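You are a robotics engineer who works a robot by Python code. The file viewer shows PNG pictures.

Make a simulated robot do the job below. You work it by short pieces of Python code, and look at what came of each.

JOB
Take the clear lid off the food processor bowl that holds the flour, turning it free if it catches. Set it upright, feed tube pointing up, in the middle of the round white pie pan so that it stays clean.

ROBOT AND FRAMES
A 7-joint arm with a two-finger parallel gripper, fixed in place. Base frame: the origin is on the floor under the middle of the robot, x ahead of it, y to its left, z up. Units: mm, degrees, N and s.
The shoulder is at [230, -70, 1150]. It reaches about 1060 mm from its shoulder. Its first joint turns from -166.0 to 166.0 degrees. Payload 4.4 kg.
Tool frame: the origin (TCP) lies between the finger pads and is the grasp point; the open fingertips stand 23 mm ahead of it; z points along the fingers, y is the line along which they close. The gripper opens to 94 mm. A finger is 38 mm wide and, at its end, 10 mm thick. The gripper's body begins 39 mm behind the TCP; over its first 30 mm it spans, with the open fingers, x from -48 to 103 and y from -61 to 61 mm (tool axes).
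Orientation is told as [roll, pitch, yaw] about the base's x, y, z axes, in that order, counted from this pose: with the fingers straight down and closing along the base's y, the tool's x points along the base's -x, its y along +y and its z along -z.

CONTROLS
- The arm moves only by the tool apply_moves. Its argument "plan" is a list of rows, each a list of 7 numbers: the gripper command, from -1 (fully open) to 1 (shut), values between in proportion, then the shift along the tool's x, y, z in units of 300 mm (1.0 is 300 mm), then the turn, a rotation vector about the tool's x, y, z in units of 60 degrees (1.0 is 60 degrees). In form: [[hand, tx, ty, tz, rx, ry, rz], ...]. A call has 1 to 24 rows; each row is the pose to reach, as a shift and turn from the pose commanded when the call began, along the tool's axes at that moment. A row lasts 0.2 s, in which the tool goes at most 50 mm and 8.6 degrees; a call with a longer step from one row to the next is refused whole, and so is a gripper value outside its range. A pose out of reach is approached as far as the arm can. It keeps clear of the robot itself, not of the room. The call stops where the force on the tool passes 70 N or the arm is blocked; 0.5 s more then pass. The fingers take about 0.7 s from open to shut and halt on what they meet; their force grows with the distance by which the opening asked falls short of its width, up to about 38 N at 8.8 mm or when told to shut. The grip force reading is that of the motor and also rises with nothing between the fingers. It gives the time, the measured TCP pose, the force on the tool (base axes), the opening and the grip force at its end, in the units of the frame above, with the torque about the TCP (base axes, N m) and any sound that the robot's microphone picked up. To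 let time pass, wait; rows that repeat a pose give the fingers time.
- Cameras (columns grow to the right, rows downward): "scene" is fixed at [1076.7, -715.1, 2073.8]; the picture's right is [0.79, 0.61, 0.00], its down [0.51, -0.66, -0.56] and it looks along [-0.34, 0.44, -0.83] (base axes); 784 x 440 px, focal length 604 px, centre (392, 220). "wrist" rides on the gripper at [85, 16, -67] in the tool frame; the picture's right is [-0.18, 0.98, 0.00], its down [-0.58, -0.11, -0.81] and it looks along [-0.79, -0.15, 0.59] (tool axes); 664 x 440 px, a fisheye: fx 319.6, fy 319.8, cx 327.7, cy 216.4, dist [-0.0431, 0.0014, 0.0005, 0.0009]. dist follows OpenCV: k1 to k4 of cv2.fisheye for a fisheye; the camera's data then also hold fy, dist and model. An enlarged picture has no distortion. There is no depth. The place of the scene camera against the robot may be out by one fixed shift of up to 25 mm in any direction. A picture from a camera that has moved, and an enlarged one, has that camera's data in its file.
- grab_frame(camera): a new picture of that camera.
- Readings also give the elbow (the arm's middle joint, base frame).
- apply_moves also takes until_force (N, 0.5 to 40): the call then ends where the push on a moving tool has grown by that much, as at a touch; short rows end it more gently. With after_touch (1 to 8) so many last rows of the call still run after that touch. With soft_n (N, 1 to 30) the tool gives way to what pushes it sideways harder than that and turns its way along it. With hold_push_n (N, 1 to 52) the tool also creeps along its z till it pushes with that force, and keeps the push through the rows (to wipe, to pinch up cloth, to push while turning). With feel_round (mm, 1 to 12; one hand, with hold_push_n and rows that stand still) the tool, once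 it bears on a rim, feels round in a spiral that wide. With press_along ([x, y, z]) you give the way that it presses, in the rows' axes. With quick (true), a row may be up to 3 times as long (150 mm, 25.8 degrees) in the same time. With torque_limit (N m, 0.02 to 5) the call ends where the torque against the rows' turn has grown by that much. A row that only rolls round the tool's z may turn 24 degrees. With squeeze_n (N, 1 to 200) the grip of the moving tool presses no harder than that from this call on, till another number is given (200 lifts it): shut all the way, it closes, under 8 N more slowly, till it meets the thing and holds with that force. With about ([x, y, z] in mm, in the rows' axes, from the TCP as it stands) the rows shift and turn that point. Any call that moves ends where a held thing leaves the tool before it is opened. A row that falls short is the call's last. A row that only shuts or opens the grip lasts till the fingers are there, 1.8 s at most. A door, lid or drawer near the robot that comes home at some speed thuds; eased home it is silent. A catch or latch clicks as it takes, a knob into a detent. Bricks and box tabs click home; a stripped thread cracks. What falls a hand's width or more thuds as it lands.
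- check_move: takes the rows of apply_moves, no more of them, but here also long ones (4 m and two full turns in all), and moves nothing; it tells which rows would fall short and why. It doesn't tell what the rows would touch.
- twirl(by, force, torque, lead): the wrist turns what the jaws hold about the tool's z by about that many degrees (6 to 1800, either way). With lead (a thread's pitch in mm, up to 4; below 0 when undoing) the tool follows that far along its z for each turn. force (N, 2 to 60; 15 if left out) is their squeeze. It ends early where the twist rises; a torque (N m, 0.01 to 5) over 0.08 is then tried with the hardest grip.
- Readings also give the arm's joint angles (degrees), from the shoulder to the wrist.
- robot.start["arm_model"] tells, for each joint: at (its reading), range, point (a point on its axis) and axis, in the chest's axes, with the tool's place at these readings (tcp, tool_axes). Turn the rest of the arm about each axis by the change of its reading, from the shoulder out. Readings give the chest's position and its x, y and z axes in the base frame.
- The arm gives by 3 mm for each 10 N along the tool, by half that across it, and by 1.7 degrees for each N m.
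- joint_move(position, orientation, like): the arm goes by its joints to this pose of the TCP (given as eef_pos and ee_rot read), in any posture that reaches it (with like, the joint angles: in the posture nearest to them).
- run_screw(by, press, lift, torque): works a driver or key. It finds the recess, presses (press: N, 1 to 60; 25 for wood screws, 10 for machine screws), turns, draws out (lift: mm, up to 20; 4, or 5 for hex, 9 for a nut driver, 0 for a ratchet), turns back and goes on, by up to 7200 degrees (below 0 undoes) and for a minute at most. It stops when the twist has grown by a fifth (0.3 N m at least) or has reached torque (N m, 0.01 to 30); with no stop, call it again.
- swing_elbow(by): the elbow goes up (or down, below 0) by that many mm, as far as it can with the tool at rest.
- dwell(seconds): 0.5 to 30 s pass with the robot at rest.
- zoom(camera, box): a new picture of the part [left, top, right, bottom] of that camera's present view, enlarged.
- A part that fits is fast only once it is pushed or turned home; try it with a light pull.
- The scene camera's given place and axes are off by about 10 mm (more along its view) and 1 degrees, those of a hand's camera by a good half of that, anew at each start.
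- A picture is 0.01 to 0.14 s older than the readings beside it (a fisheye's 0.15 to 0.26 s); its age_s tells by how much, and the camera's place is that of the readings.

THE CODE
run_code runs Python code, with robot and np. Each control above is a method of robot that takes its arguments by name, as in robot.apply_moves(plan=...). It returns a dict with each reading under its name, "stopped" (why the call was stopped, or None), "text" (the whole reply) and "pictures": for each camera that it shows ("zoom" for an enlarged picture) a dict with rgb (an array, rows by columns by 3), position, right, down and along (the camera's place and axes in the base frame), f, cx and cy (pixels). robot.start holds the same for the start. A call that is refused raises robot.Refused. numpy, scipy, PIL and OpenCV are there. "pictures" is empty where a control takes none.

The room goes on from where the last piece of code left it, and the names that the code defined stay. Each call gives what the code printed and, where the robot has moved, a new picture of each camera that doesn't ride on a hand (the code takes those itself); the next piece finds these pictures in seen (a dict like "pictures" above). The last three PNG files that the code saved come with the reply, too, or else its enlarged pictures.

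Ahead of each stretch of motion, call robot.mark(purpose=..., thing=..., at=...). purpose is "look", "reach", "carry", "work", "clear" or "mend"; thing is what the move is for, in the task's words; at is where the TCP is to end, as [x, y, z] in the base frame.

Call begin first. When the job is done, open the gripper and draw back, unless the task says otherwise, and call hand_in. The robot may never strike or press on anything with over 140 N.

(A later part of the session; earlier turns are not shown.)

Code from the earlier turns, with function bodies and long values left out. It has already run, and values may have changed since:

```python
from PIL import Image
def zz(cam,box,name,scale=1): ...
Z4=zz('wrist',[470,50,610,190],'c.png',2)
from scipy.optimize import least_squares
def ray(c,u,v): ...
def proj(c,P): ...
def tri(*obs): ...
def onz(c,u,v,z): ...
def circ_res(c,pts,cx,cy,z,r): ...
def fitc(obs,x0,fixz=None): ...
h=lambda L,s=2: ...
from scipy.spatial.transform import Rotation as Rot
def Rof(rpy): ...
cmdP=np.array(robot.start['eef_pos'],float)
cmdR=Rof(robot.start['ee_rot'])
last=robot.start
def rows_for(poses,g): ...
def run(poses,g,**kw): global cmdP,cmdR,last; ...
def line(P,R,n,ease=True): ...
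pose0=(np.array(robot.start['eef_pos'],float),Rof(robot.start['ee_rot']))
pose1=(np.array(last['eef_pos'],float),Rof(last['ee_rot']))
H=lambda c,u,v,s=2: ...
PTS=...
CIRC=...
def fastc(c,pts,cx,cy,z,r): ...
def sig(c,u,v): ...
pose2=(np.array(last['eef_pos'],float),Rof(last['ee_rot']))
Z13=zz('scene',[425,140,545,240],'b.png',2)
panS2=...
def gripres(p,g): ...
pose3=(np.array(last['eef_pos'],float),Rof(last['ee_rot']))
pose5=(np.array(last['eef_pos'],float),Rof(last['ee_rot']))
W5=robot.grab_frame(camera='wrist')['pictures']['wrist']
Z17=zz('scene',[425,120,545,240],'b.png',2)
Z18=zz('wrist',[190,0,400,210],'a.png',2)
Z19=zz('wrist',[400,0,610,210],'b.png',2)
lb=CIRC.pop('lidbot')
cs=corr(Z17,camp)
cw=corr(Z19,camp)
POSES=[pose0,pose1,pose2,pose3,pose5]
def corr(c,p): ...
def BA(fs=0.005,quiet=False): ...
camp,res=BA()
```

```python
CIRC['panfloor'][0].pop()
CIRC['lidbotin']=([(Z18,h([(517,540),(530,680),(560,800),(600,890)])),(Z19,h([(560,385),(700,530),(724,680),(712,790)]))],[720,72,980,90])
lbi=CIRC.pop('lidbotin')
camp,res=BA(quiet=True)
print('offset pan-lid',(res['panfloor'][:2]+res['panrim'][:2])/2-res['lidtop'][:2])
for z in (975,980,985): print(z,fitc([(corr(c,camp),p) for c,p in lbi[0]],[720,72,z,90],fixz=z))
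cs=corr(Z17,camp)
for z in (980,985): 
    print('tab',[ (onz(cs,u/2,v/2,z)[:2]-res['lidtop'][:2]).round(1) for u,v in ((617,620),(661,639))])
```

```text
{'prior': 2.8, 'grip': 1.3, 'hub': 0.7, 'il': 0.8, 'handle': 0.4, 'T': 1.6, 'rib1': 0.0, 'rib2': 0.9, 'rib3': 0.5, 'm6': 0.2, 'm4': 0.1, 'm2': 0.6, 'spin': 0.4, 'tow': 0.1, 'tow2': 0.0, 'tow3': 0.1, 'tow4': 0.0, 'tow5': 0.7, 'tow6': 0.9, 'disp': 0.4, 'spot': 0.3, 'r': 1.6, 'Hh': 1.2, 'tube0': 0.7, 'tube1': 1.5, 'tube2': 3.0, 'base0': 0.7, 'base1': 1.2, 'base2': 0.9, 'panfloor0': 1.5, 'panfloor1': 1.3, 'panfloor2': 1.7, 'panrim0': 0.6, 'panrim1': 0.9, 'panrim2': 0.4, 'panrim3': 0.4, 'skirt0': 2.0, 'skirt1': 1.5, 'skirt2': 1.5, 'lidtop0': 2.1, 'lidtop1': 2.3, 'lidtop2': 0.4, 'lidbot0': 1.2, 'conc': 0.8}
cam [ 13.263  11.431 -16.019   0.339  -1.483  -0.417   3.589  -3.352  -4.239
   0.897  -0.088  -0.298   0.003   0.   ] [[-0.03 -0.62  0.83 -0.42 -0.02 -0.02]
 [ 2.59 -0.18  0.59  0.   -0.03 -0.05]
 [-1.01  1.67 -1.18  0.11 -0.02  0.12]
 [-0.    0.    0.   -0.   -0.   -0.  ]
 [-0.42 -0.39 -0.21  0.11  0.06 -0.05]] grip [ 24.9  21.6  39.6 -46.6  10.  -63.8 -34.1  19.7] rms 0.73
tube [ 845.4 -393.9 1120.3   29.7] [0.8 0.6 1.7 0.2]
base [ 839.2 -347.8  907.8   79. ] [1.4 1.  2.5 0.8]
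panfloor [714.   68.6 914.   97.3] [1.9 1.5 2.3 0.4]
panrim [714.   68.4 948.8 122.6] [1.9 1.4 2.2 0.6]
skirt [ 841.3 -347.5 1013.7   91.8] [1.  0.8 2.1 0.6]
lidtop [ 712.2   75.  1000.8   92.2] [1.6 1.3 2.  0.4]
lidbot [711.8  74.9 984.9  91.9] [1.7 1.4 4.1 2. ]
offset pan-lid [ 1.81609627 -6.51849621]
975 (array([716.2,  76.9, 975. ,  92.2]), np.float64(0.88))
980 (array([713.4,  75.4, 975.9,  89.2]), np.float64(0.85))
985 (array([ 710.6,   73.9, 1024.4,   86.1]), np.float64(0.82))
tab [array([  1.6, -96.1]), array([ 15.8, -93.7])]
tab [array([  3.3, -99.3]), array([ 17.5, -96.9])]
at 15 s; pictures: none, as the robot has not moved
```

```python
robot.mark(purpose="carry",thing="clear lid",at=[724,21,985])
r=run(line((724.3,20.8,1003),cmdR,5),1)
print('--')
Z20=zz('scene',[425,130,545,240],'a.png',2);Z20['pose']=None
if abs(r['contact_force'][2]+2)<2:
    P1=cmdP.copy()
    r=run([(P1-[0,0,d],cmdR) for d in [3,6,8.5]+list(np.arange(10,32,1.5))],1,until_force=2.5)
pose6=(np.array(last['eef_pos'],float),Rof(last['ee_rot']))
W6=robot.grab_frame(camera='wrist')['pictures']['wrist'];W6['pose']=pose6
Image.fromarray(W6['rgb']).resize((1328,880),Image.LANCZOS).save('b.png')
Z21=zz('scene',[425,140,545,240],'c.png',2);Z21['pose']=None
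```

```text
t: 16.8
eef_pos: [723.7, 20.8, 1004.4]
ee_rot: [0.1, -0.1, 4.1]
contact_force: [-0.4, 0.5, -2.7]
wrist_torque: [-0.08, -0.01, 0.0]
opening: 59.0
finger_force: 29.0
joint angles: [-7.3, 30.6, 3.9, 122.1, -4.2, 27.2, 10.2]
elbow: [498.4, -33.1, 1530.4]
joints allow a turn about the tool's z of: [220.0, -240.0]
chest position: [231.7, 0.1, 1149.8]
chest axes: [[1.0, 0.0, -0.0014], [0.0, 1.0, 0.0001], [0.0014, -0.0001, 1.0]]
--
a.png {'position': array([1076.7, -715.1, 2073.8]), 'right': array([0.7922, 0.6103, 0.    ]), 'down': array([ 0.5076, -0.659 , -0.555 ]), 'along': array([-0.3387,  0.4397, -0.8318]), 'f': 2415.7, 'cx': 20.0, 'cy': 360.0, 'age_s': 0.109} (440, 784, 3)
t: 19.4
eef_pos: [724.4, 21.2, 986.7]
ee_rot: [0.1, -0.2, 4.2]
contact_force: [1.0, 0.5, -2.4]
wrist_torque: [-0.09, 0.0, 0.0]
opening: 58.8
finger_force: 29.9
joint angles: [-7.5, 32.4, 3.6, 122.2, -4.4, 25.3, 10.3]
elbow: [512.8, -29.2, 1521.7]
joints allow a turn about the tool's z of: [220.0, -240.0]
chest position: [231.8, 0.1, 1149.8]
chest axes: [[1.0, 0.0, -0.0015], [0.0, 1.0, 0.0001], [0.0015, -0.0001, 1.0]]
stopped in row 10: the force on the tool changed by as much as was asked; the commanded pose now lies on the row's line, as far along as the tool got
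c.png {'position': array([1076.7, -715.1, 2073.8]), 'right': array([0.7922, 0.6103, 0.    ]), 'down': array([ 0.5076, -0.659 , -0.555 ]), 'along': array([-0.3387,  0.4397, -0.8318]), 'f': 2657.3, 'cx': -17.2, 'cy': 352.0, 'age_s': 0.134} (440, 784, 3)
at 19 s; pictures: scene, a.png, b.png, c.png
```

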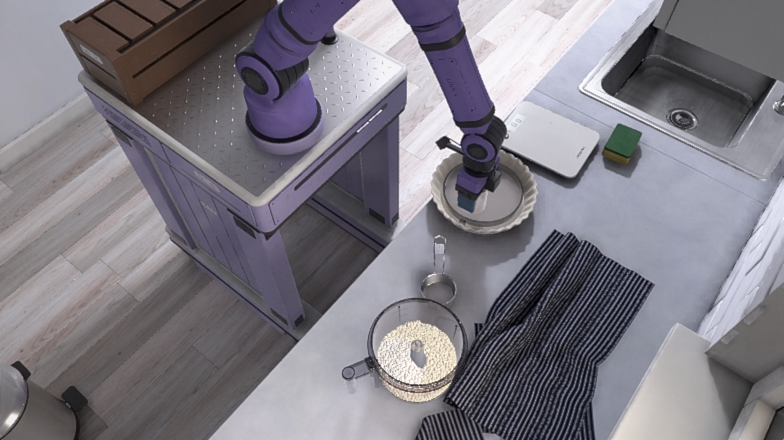

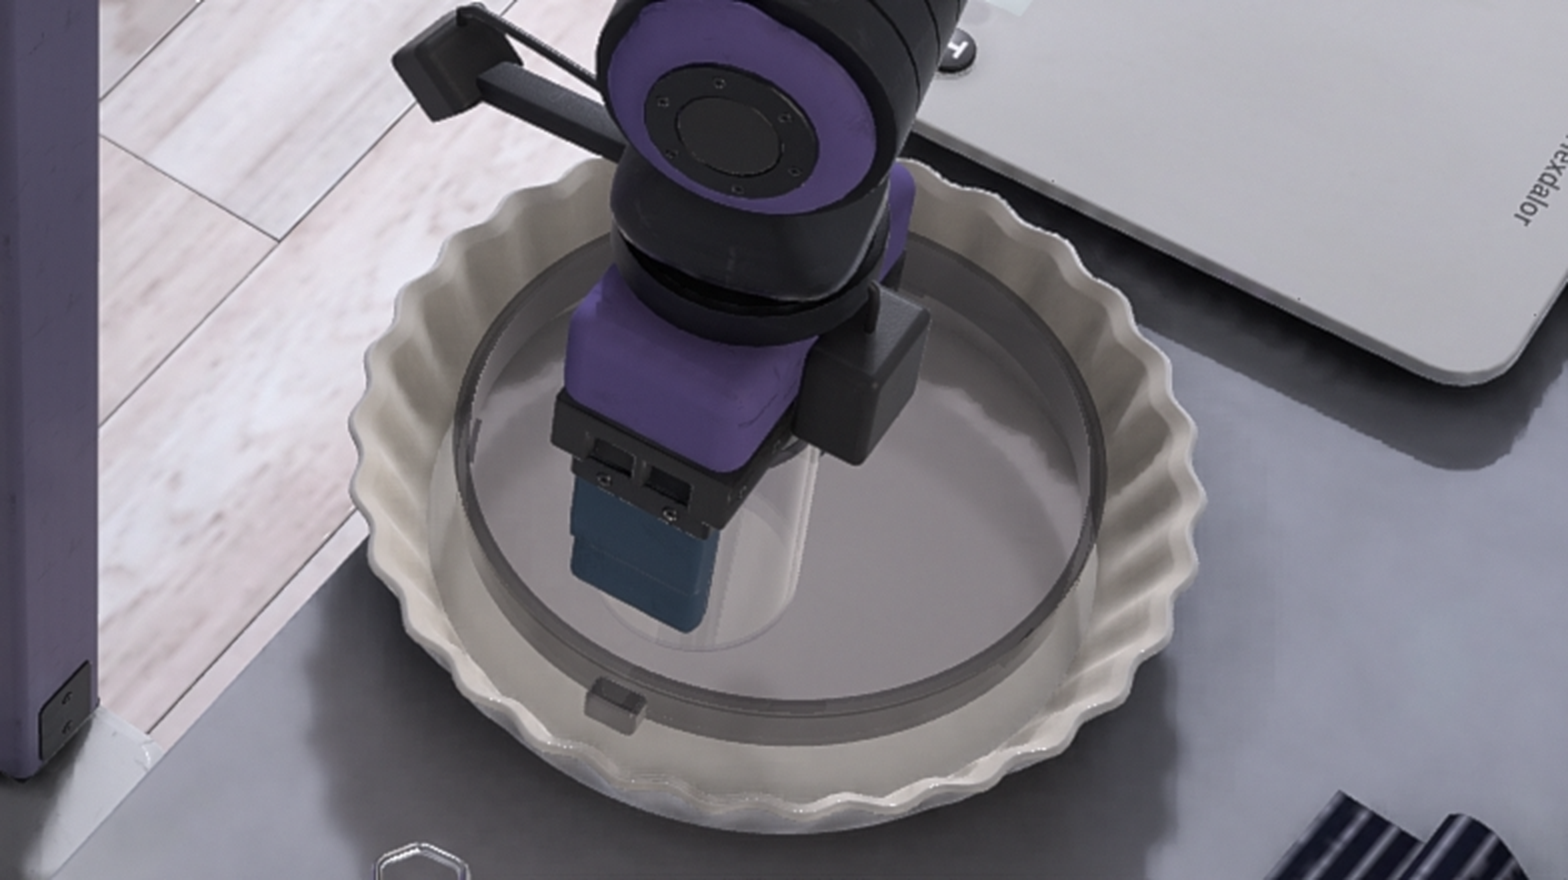

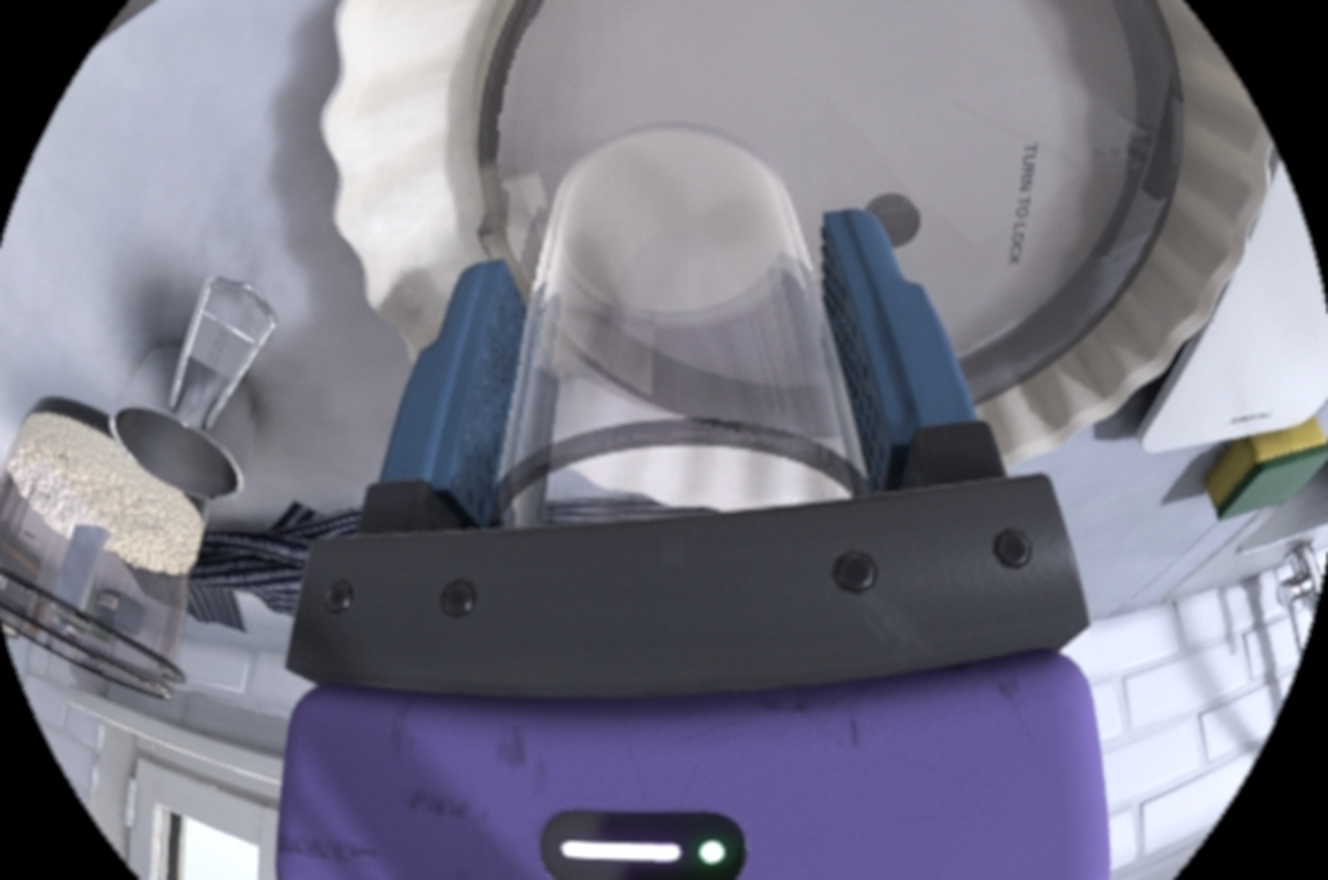

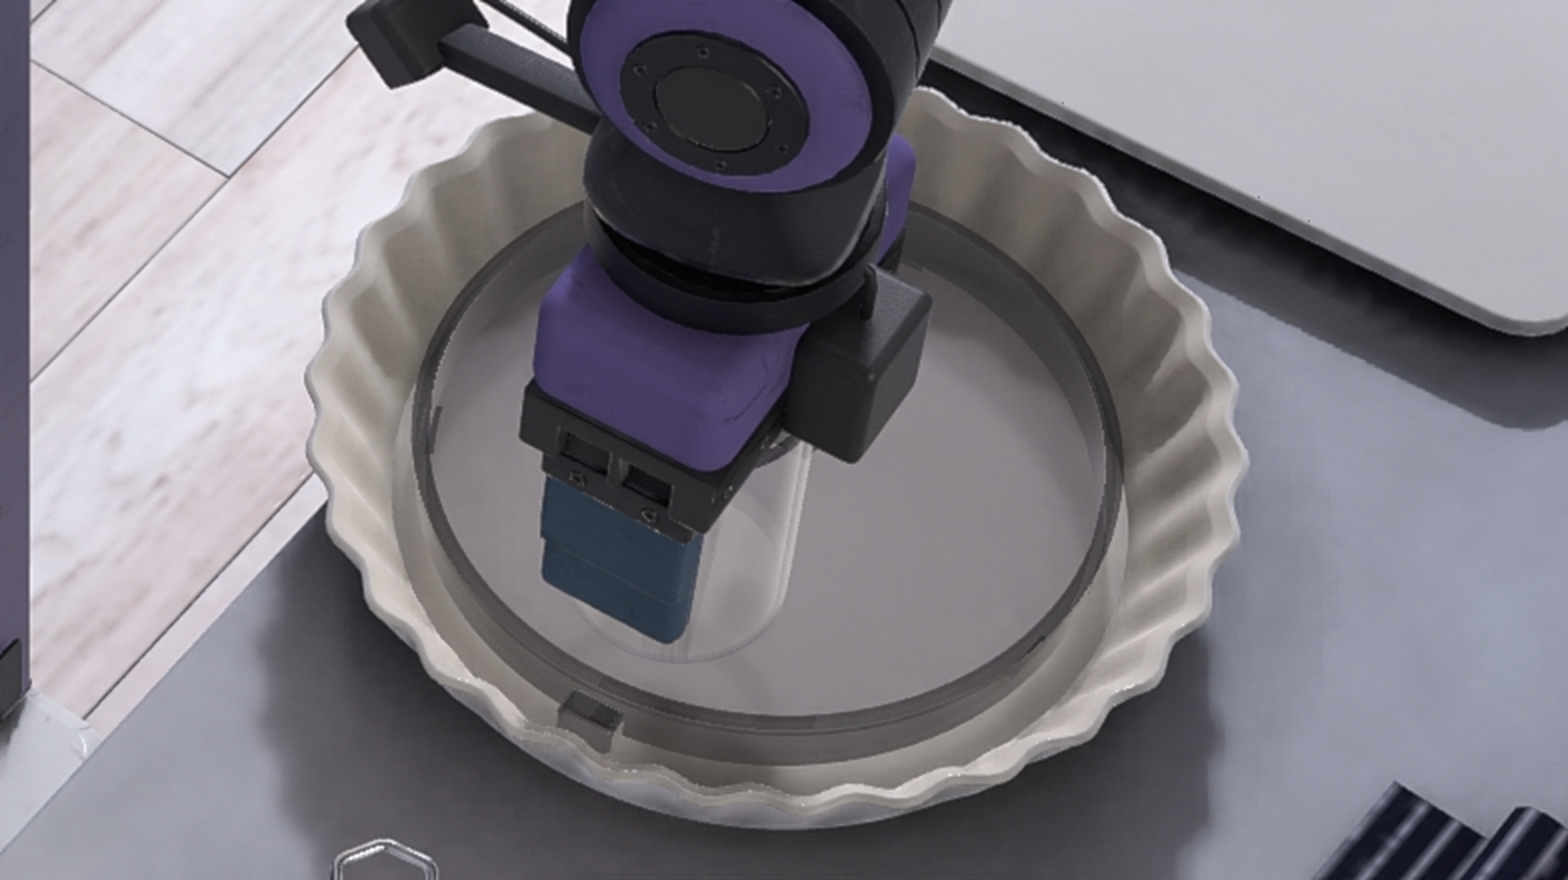

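```python
Z22=zz('wrist',[190,0,400,210],'a.png',2);Z22['pose']=pose6
Z23=zz('wrist',[400,0,610,210],'b.png',2);Z23['pose']=pose6
Z24=zz('scene',[470,155,540,225],'c.png',2);Z24['pose']=None
cs=corr(Z21,camp)
bot=h([(413,490),(430,575),(490,665),(680,755),(790,766),(900,752),(1000,707),(1070,640)])
for z in (914,918,922): print(z,fitc([(cs,bot)],[714,70,z,92],fixz=z))
print(fitc([(corr(Z13,camp),panS2)],[714,70,914,97],fixz=914))
```

```text
a.png {'position': array([ 639.6,   30.1, 1055.8]), 'right': array([0.1126, 0.9937, 0.0013]), 'down': array([ 0.5867, -0.0676,  0.807 ]), 'along': array([ 0.802 , -0.0901, -0.5905]), 'f': 742.7, 'cx': 442.7, 'cy': 678.8, 'age_s': 0.246} (664, 664, 3)
b.png {'position': array([ 639.6,   30.1, 1055.8]), 'right': array([0.1126, 0.9937, 0.0013]), 'down': array([ 0.5867, -0.0676,  0.807 ]), 'along': array([ 0.802 , -0.0901, -0.5905]), 'f': 312.6, 'cx': -6.6, 'cy': 670.3, 'age_s': 0.246} (664, 664, 3)
c.png {'position': array([1076.7, -715.1, 2073.8]), 'right': array([0.7922, 0.6103, 0.    ]), 'down': array([ 0.5076, -0.659 , -0.555 ]), 'along': array([-0.3387,  0.4397, -0.8318]), 'f': 3796.1, 'cx': -318.3, 'cy': 408.6, 'age_s': 0.134} (440, 784, 3)
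914 (array([ 710.1,   73.1, 4410.7,   92.9]), np.float64(1.97))
918 (array([711.5,  70.4, 918. ,  92.6]), np.float64(1.96))
922 (array([712.8,  67.7, 927.3,  92.2]), np.float64(1.95))
(array([714.1,  68.2, 911.9,  97.5]), np.float64(0.77))
at 19 s; pictures: a.png, b.png, c.png
```

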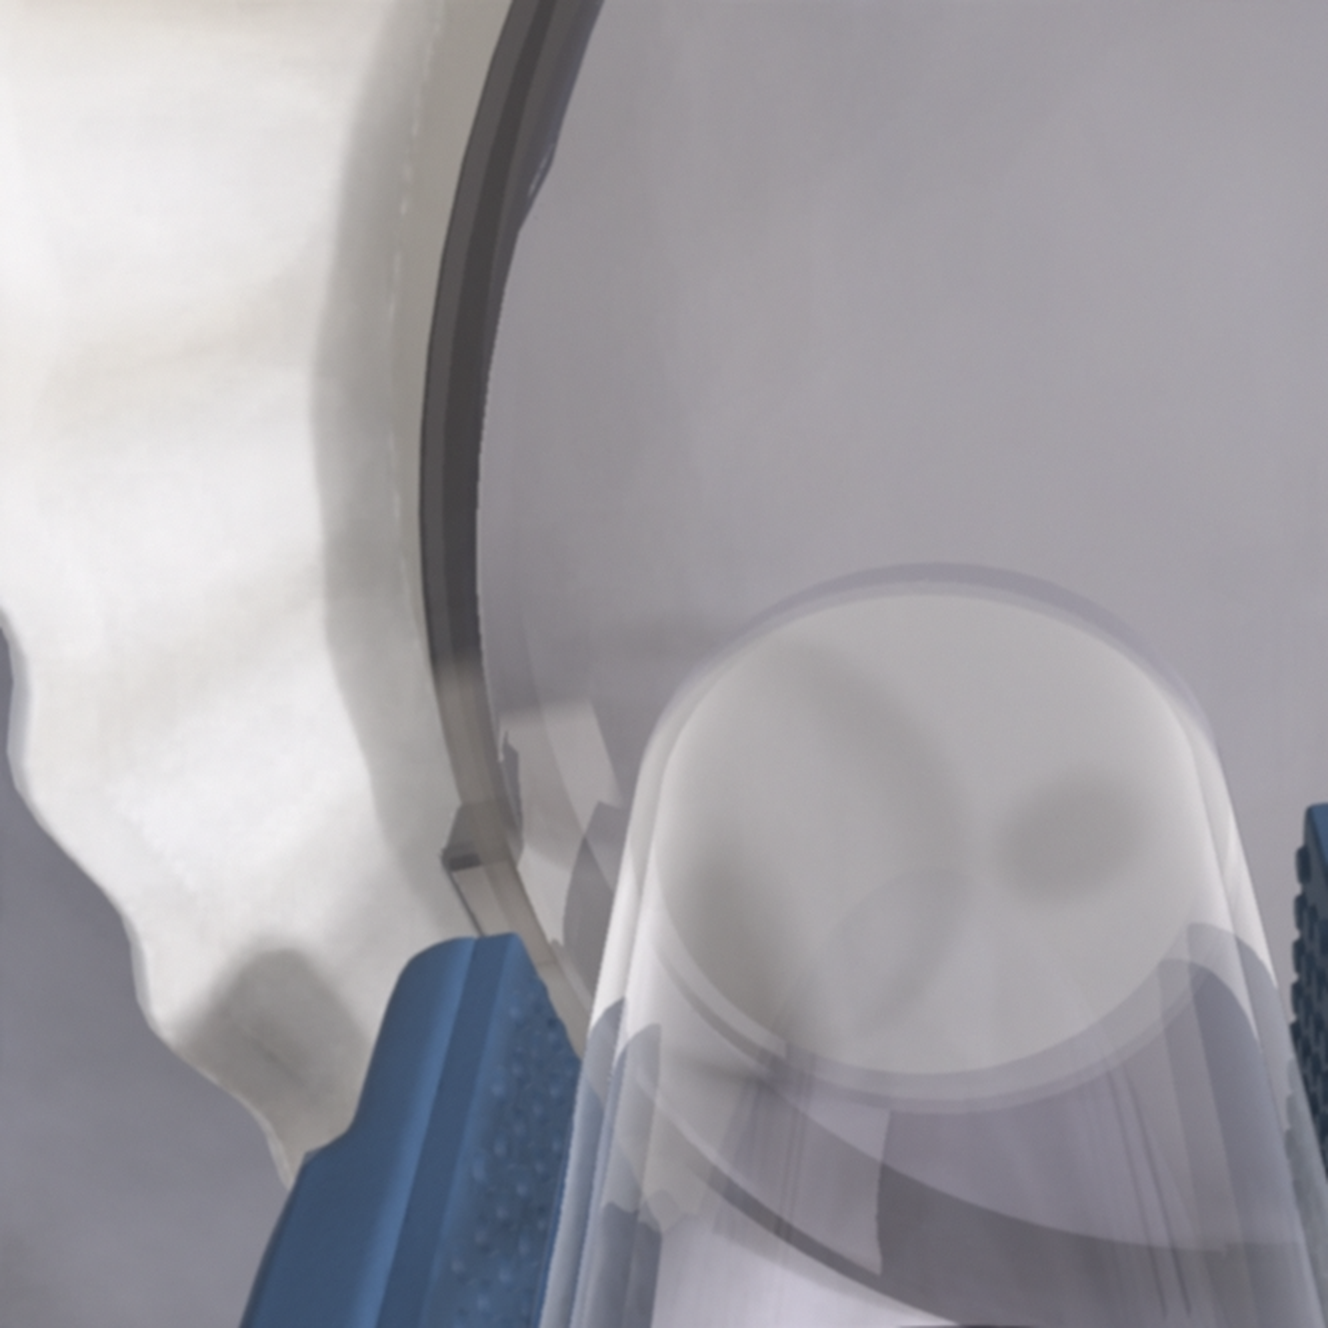

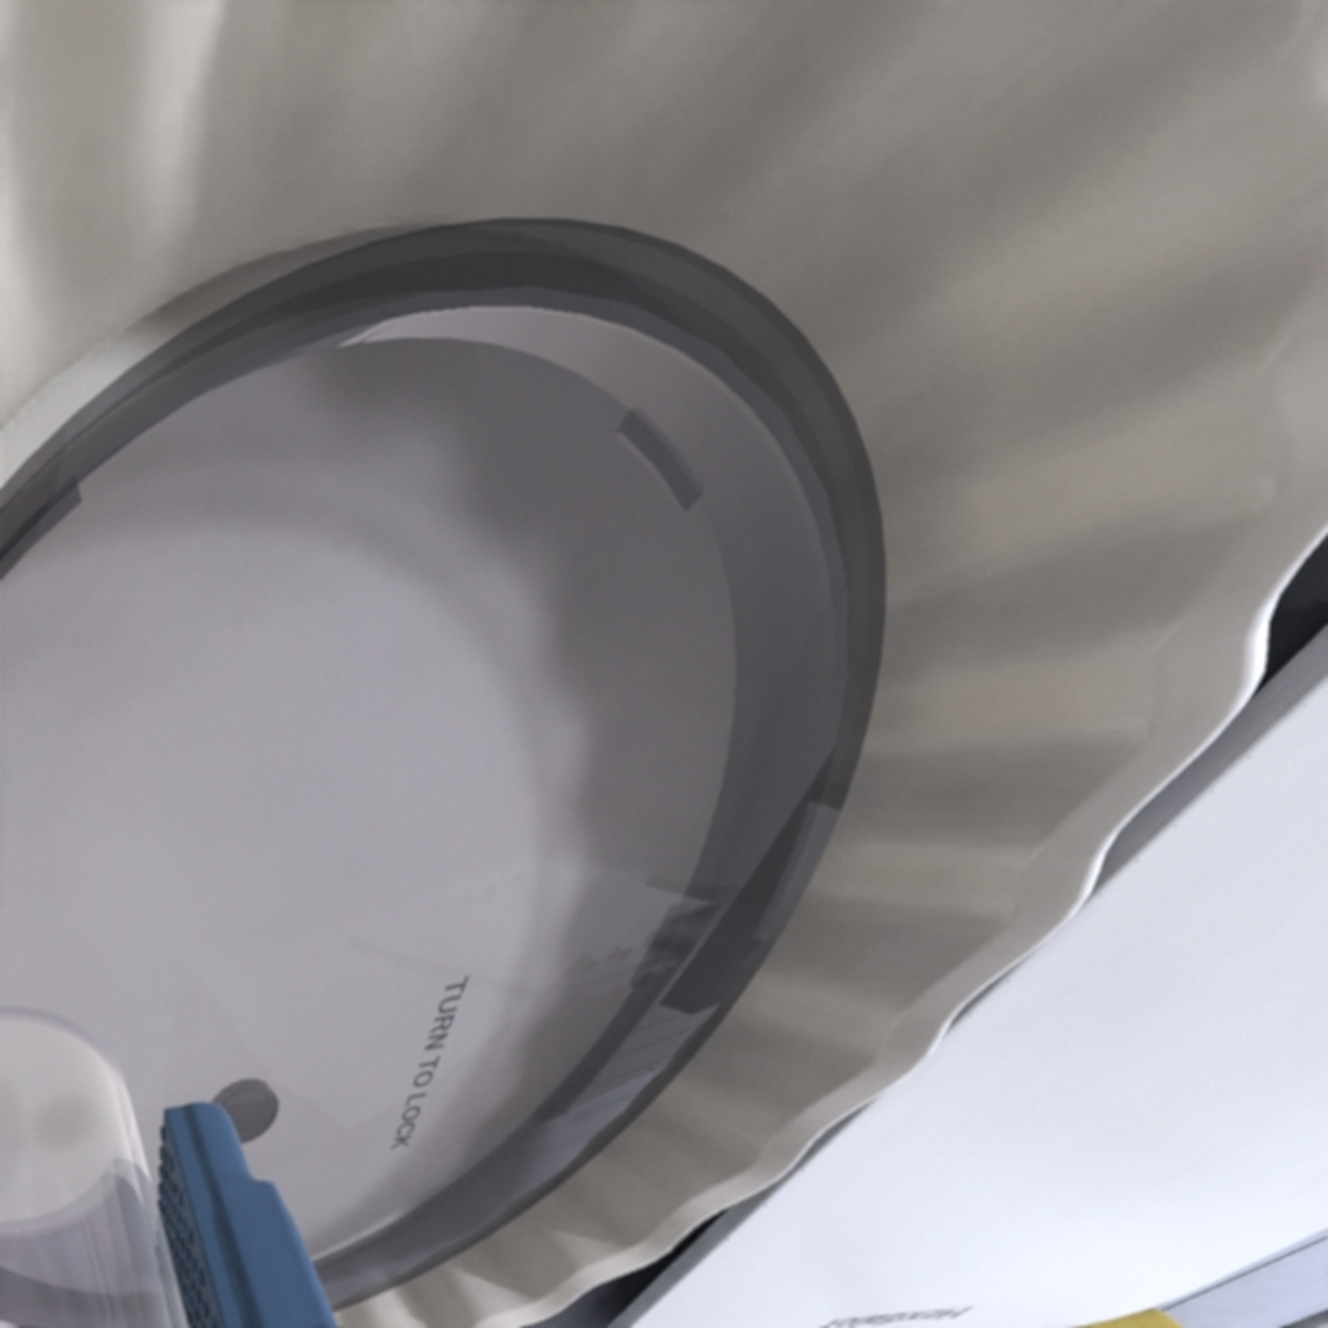

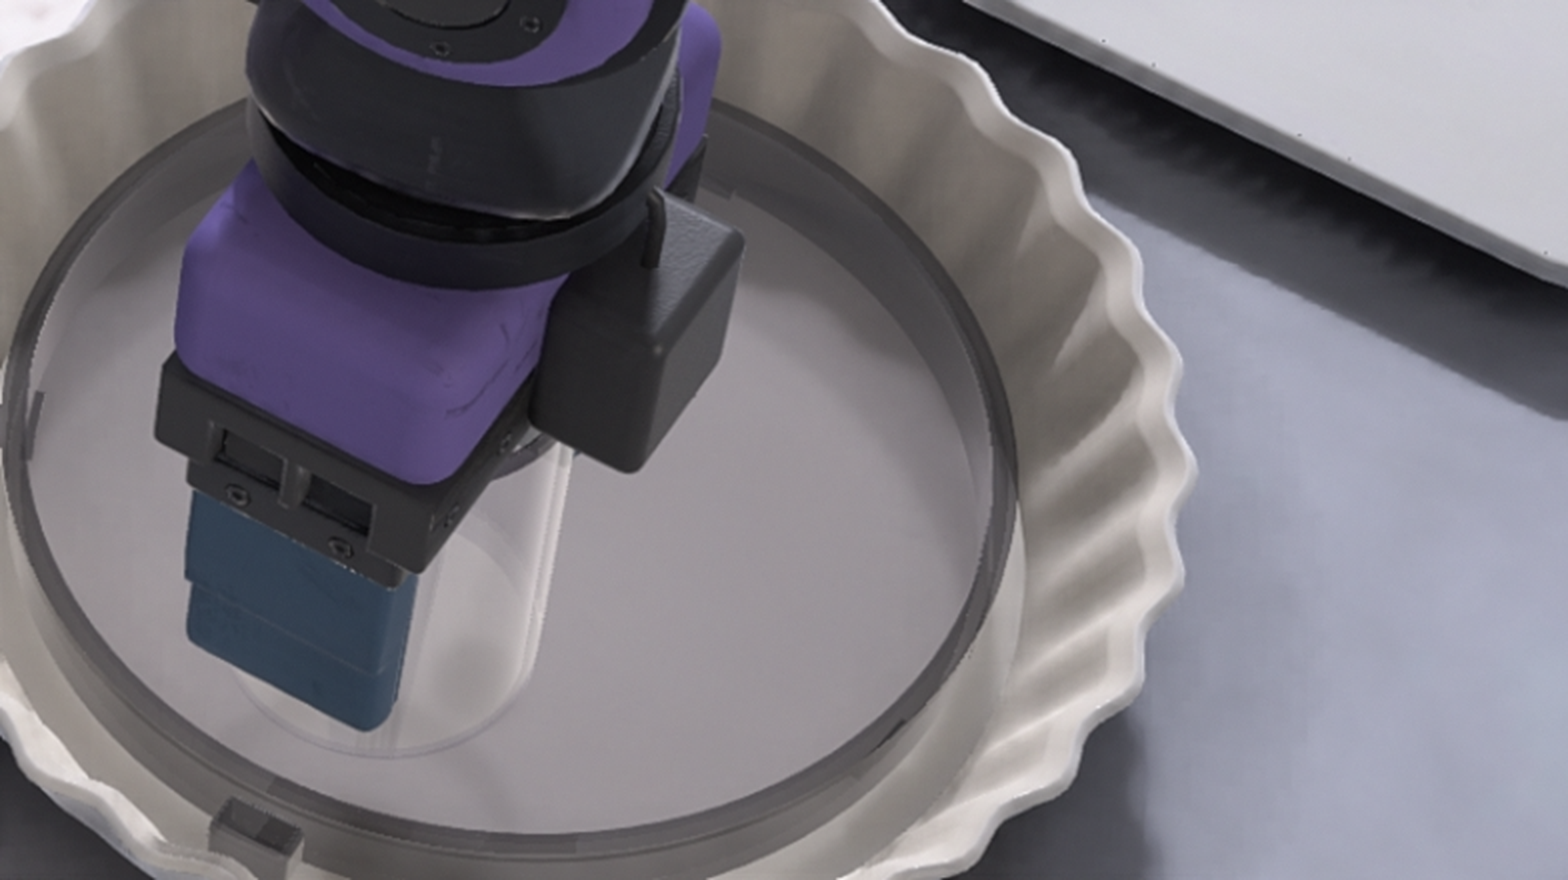

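```python
POSES[3]=pose6
c22,c23,c24,c21,c13=[corr(c,camp) for c in (Z22,Z23,Z24,Z21,Z13)]
fl=fitc([(c13,panS2),(c22,h([(433,25),(404,208),(392,350),(397,497),(412,605)])),(c23,h([(10,422),(160,312),(280,252),(400,223),(540,250),(600,280)]))],[714,68,914,97])
inn=fitc([(c22,h([(528,650),(545,750),(580,845),(900,1176),(1050,1229),(1200,1249)])),(c23,h([(400,337),(500,348),(590,385),(710,520),(736,660),(722,800),(690,895),(600,1050),(480,1165),(340,1247)])),(c24,h([(790,222),(860,282),(920,362),(955,440),(200,200),(120,272)]))],[714,70,916,89])
print('floor',fl,'lid inner bottom',inn)
top=fitc([(c22,h([(512,0),(460,170),(428,350),(419,510),(431,670)])),(c23,h([(100,395),(300,268),(520,217),(700,256),(830,370),(886,570),(868,730),(800,895),(690,1055),(560,1185),(400,1287)])),(c24,h([(240,98),(130,165),(50,255),(8,365),(720,95),(840,160),(940,255),(1000,370),(540,859),(650,850),(760,820),(430,853)]))],[714,70,935,92])
print('top',top)
```

```text
floor (array([717.2,  66.2, 918.8,  95.2]), np.float64(4.29)) lid inner bottom (array([713.9,  68.7, 923.4,  84.7]), np.float64(1.7))
top (array([715.3,  69.2, 938. ,  91. ]), np.float64(3.8))
at 19 s; pictures: none, as the robot has not moved
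```

```python
CIRC['panfloor'][0].extend([(Z22,h([(433,25),(404,208),(392,350),(397,497),(412,605)])),(Z23,h([(10,422),(160,312),(280,252),(400,223)]))])
CIRC['panrim'][0].extend([(Z22,h([(12,775),(152,1025)])),(Z23,h([(1262,680),(1085,903),(930,1055),(775,1185)])),(W6,h([(321,127),(334,220),(370,304),(1254,205),(1215,312),(1150,385)]))])
CIRC['in2']=([(Z22,h([(528,650),(545,750),(580,845),(900,1176),(1050,1229),(1200,1249)])),(Z23,h([(400,337),(500,348),(590,385),(710,520),(736,660),(722,800),(690,895),(600,1050),(480,1165),(340,1247)])),(Z24,h([(790,222),(860,282),(920,362),(955,440)]))],[714,70,916,87])
CIRC['top2']=([(Z22,h([(512,0),(460,170),(428,350),(419,510),(431,670)])),(Z23,h([(100,395),(300,268),(520,217),(700,256),(830,370),(886,570),(868,730),(800,895),(690,1055),(560,1185),(400,1287)])),(Z24,h([(240,98),(130,165),(50,255),(8,365),(720,95),(840,160),(940,255),(1000,370),(540,859),(650,850),(760,820),(430,853)]))],[714,70,935,92])
camp,res=BA(quiet=True)
```

```text
{'prior': 3.5, 'grip': 1.3, 'hub': 0.6, 'il': 0.7, 'handle': 0.4, 'T': 1.7, 'rib1': 0.0, 'rib2': 0.9, 'rib3': 0.5, 'm6': 0.2, 'm4': 0.1, 'm2': 0.6, 'spin': 0.5, 'tow': 0.1, 'tow2': 0.0, 'tow3': 0.1, 'tow4': 0.0, 'tow5': 0.8, 'tow6': 0.9, 'disp': 0.4, 'spot': 0.3, 'r': 1.4, 'Hh': 1.0, 'tube0': 0.9, 'tube1': 1.7, 'tube2': 3.1, 'base0': 0.7, 'base1': 1.2, 'base2': 0.9, 'panfloor0': 1.5, 'panfloor1': 1.3, 'panfloor2': 1.7, 'panfloor3': 1.5, 'panfloor4': 1.6, 'panrim0': 0.6, 'panrim1': 0.9, 'panrim2': 0.3, 'panrim3': 0.4, 'panrim4': 0.2, 'panrim5': 0.6, 'panrim6': 3.3, 'skirt0': 1.9, 'skirt1': 1.5, 'skirt2': 1.4, 'lidtop0': 2.1, 'lidtop1': 3.2, 'lidtop2': 0.4, 'lidbot0': 1.2, 'in20': 1.5, 'in21': 2.9, 'in22': 0.3, 'top20': 0.2, 'top21': 1.7, 'top22': 0.9, 'conc': 0.8}
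cam [ 11.359  11.694 -15.184   0.235  -1.393  -0.394   3.897  -3.082  -3.96
   0.656  -0.163  -0.294   0.003   0.001] [[ 0.15 -0.47  0.55 -0.35 -0.02 -0.  ]
 [ 2.66 -0.3   0.6   0.02 -0.02 -0.04]
 [-0.75  1.32 -0.71  0.13 -0.01  0.13]
 [-3.54  0.19  0.04 -0.01 -0.   -0.04]
 [ 0.29 -0.54 -0.3   0.07  0.04 -0.04]] grip [ 25.   21.7  39.6 -46.6  10.  -63.8 -33.9  19.6] rms 0.79
tube [ 845.8 -394.2 1120.8   29.7] [0.7 0.6 1.6 0.2]
base [ 840.2 -348.3  908.1   78.8] [1.2 1.  2.4 0.8]
panfloor [715.6  68.  914.1  97.3] [1.7 1.1 2.  0.4]
panrim [715.5  68.  948.9 122.4] [1.6 1.2 1.9 0.5]
skirt [ 841.9 -347.9 1014.1   91.7] [0.9 0.7 2.  0.6]
lidtop [ 713.3   74.7 1000.5   92.2] [1.4 1.1 1.8 0.4]
lidbot [712.9  74.6 984.9  92.1] [1.6 1.2 4.  2. ]
in2 [712.8  69.6 919.4  87. ] [1.7 1.2 2.2 0.7]
top2 [713.7  70.5 935.1  92.8] [1.6 1.1 1.9 0.4]
at 19 s; pictures: none, as the robot has not moved
```

```python
c18,c19,cW=[corr(c,camp) for c in (Z18,Z19,W5)]
F=[(c19,(622,423),(632,407),986),(c19,(693,505),(703,495),986),(c19,(79,487),(78,482),986),(c19,(462,982),(465,979),1001),(c19,(392,1150),(395,1149),1001),(c19,(245,1112),(247,1110),1004),
(c18,(440,860),(442,858),996),(c18,(935,567),(935,563),1001),(c18,(935,1079),(935,1073),1001),(c18,(553,170),(553,160),986),(cW,(690,415),(690,419),1078)]
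def f(x):
    o=[]
    for c,a,b,z in F:
        P=onz(c,a[0]/2,a[1]/2,z);Q=pose5[0]+Rot.from_rotvec(x[3:],degrees=True).apply(P-pose5[0])+x[:3]
        o.extend((proj(c,Q)[0]-proj(c,P)[0]-(np.array(b)-a)/2)/sig(c,a[0]/2,a[1]/2))
    return o
s=least_squares(f,np.zeros(6));print(s.x.round(2),np.abs(s.fun).max())
# shadow check
c13=corr(Z13,camp);c22=corr(Z22,camp);c23=corr(Z23,camp)
sh=h([(720,277),(645,283),(800,283),(570,305),(880,305),(500,330),(965,340),(1030,385),(440,372)])
def g(x): return circ_res(c13,sh,x[0],x[1],914.1,119.5)
sc=least_squares(g,[720,25]).x;L=(sc-res['panrim'][:2])/(res['panrim'][2]-914.1);print('shadow per mm',L)
S=onz(c22,1070/2,835/2,914.1);print(S)
for z in (932,935,938,941):
    Hh=onz(c23,247/2,1110/2,z);print(z,Hh.round(1),(Hh[:2]+L*(z-914.1)).round(1))
```

```text
[ 0.11  0.07 -0.04  0.15  0.57  0.17] 1.1071965543956057
shadow per mm [ 0.69770204 -1.1805466 ]
[731.40448518  35.72409863 914.1       ]
932 [721.  76. 932.] [733.5  54.8]
935 [718.9  74.8 935. ] [733.5  50.2]
938 [716.8  73.7 938. ] [733.5  45.5]
941 [714.7  72.5 941. ] [733.5  40.8]
at 19 s; pictures: none, as the robot has not moved
```

```python
robot.mark(purpose="carry",thing="clear lid",at=[727,20,981])
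P2=cmdP.copy()
poses=[(P2+d,cmdR) for d in ([1.5,-0.8,0],[2.8,-1.5,-0.5])]+[(P2+[2.8,-1.5,-d],cmdR) for d in np.arange(1.5,11,1)]
r=run(poses,1,until_force=3.5)
pose7=(np.array(last['eef_pos'],float),Rof(last['ee_rot']))
Z25=zz('wrist',[190,0,400,210],'a.png',2);Z25['pose']=pose7
Z26=zz('wrist',[400,0,610,210],'b.png',2);Z26['pose']=pose7
Z27=zz('scene',[425,140,545,240],'c.png',2);Z27['pose']=None
```

```text
t: 20.8
eef_pos: [726.4, 19.6, 988.2]
ee_rot: [0.2, 0.0, 3.9]
contact_force: [-1.4, 0.8, -1.3]
wrist_torque: [0.01, 0.08, -0.08]
opening: 58.8
finger_force: 29.1
joint angles: [-7.2, 32.6, 3.7, 121.8, -4.2, 25.6, 10.1]
elbow: [509.9, -30.3, 1520.9]
joints allow a turn about the tool's z of: [220.0, -240.0]
chest position: [231.7, 0.2, 1149.8]
chest axes: [[1.0, 0.0, -0.0014], [0.0, 1.0, 0.0], [0.0014, 0.0, 1.0]]
stopped in row 5: the force on the tool changed by as much as was asked; the commanded pose now lies on the row's line, as far along as the tool got
a.png {'position': array([ 640.7,   29.3, 1056.4]), 'right': array([0.1147, 0.9934, 0.0033]), 'down': array([ 0.5882, -0.0706,  0.8056]), 'along': array([ 0.8006, -0.0905, -0.5924]), 'f': 742.7, 'cx': 442.7, 'cy': 678.8, 'age_s': 0.234} (664, 664, 3)
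b.png {'position': array([ 640.7,   29.3, 1056.4]), 'right': array([0.1147, 0.9934, 0.0033]), 'down': array([ 0.5882, -0.0706,  0.8056]), 'along': array([ 0.8006, -0.0905, -0.5924]), 'f': 312.6, 'cx': -6.6, 'cy': 670.3, 'age_s': 0.234} (664, 664, 3)
c.png {'position': array([1076.7, -715.1, 2073.8]), 'right': array([0.7922, 0.6103, 0.    ]), 'down': array([ 0.5076, -0.659 , -0.555 ]), 'along': array([-0.3387,  0.4397, -0.8318]), 'f': 2657.3, 'cx': -17.2, 'cy': 352.0, 'age_s': 0.122} (440, 784, 3)
at 21 s; pictures: scene, a.png, b.png, c.png
```

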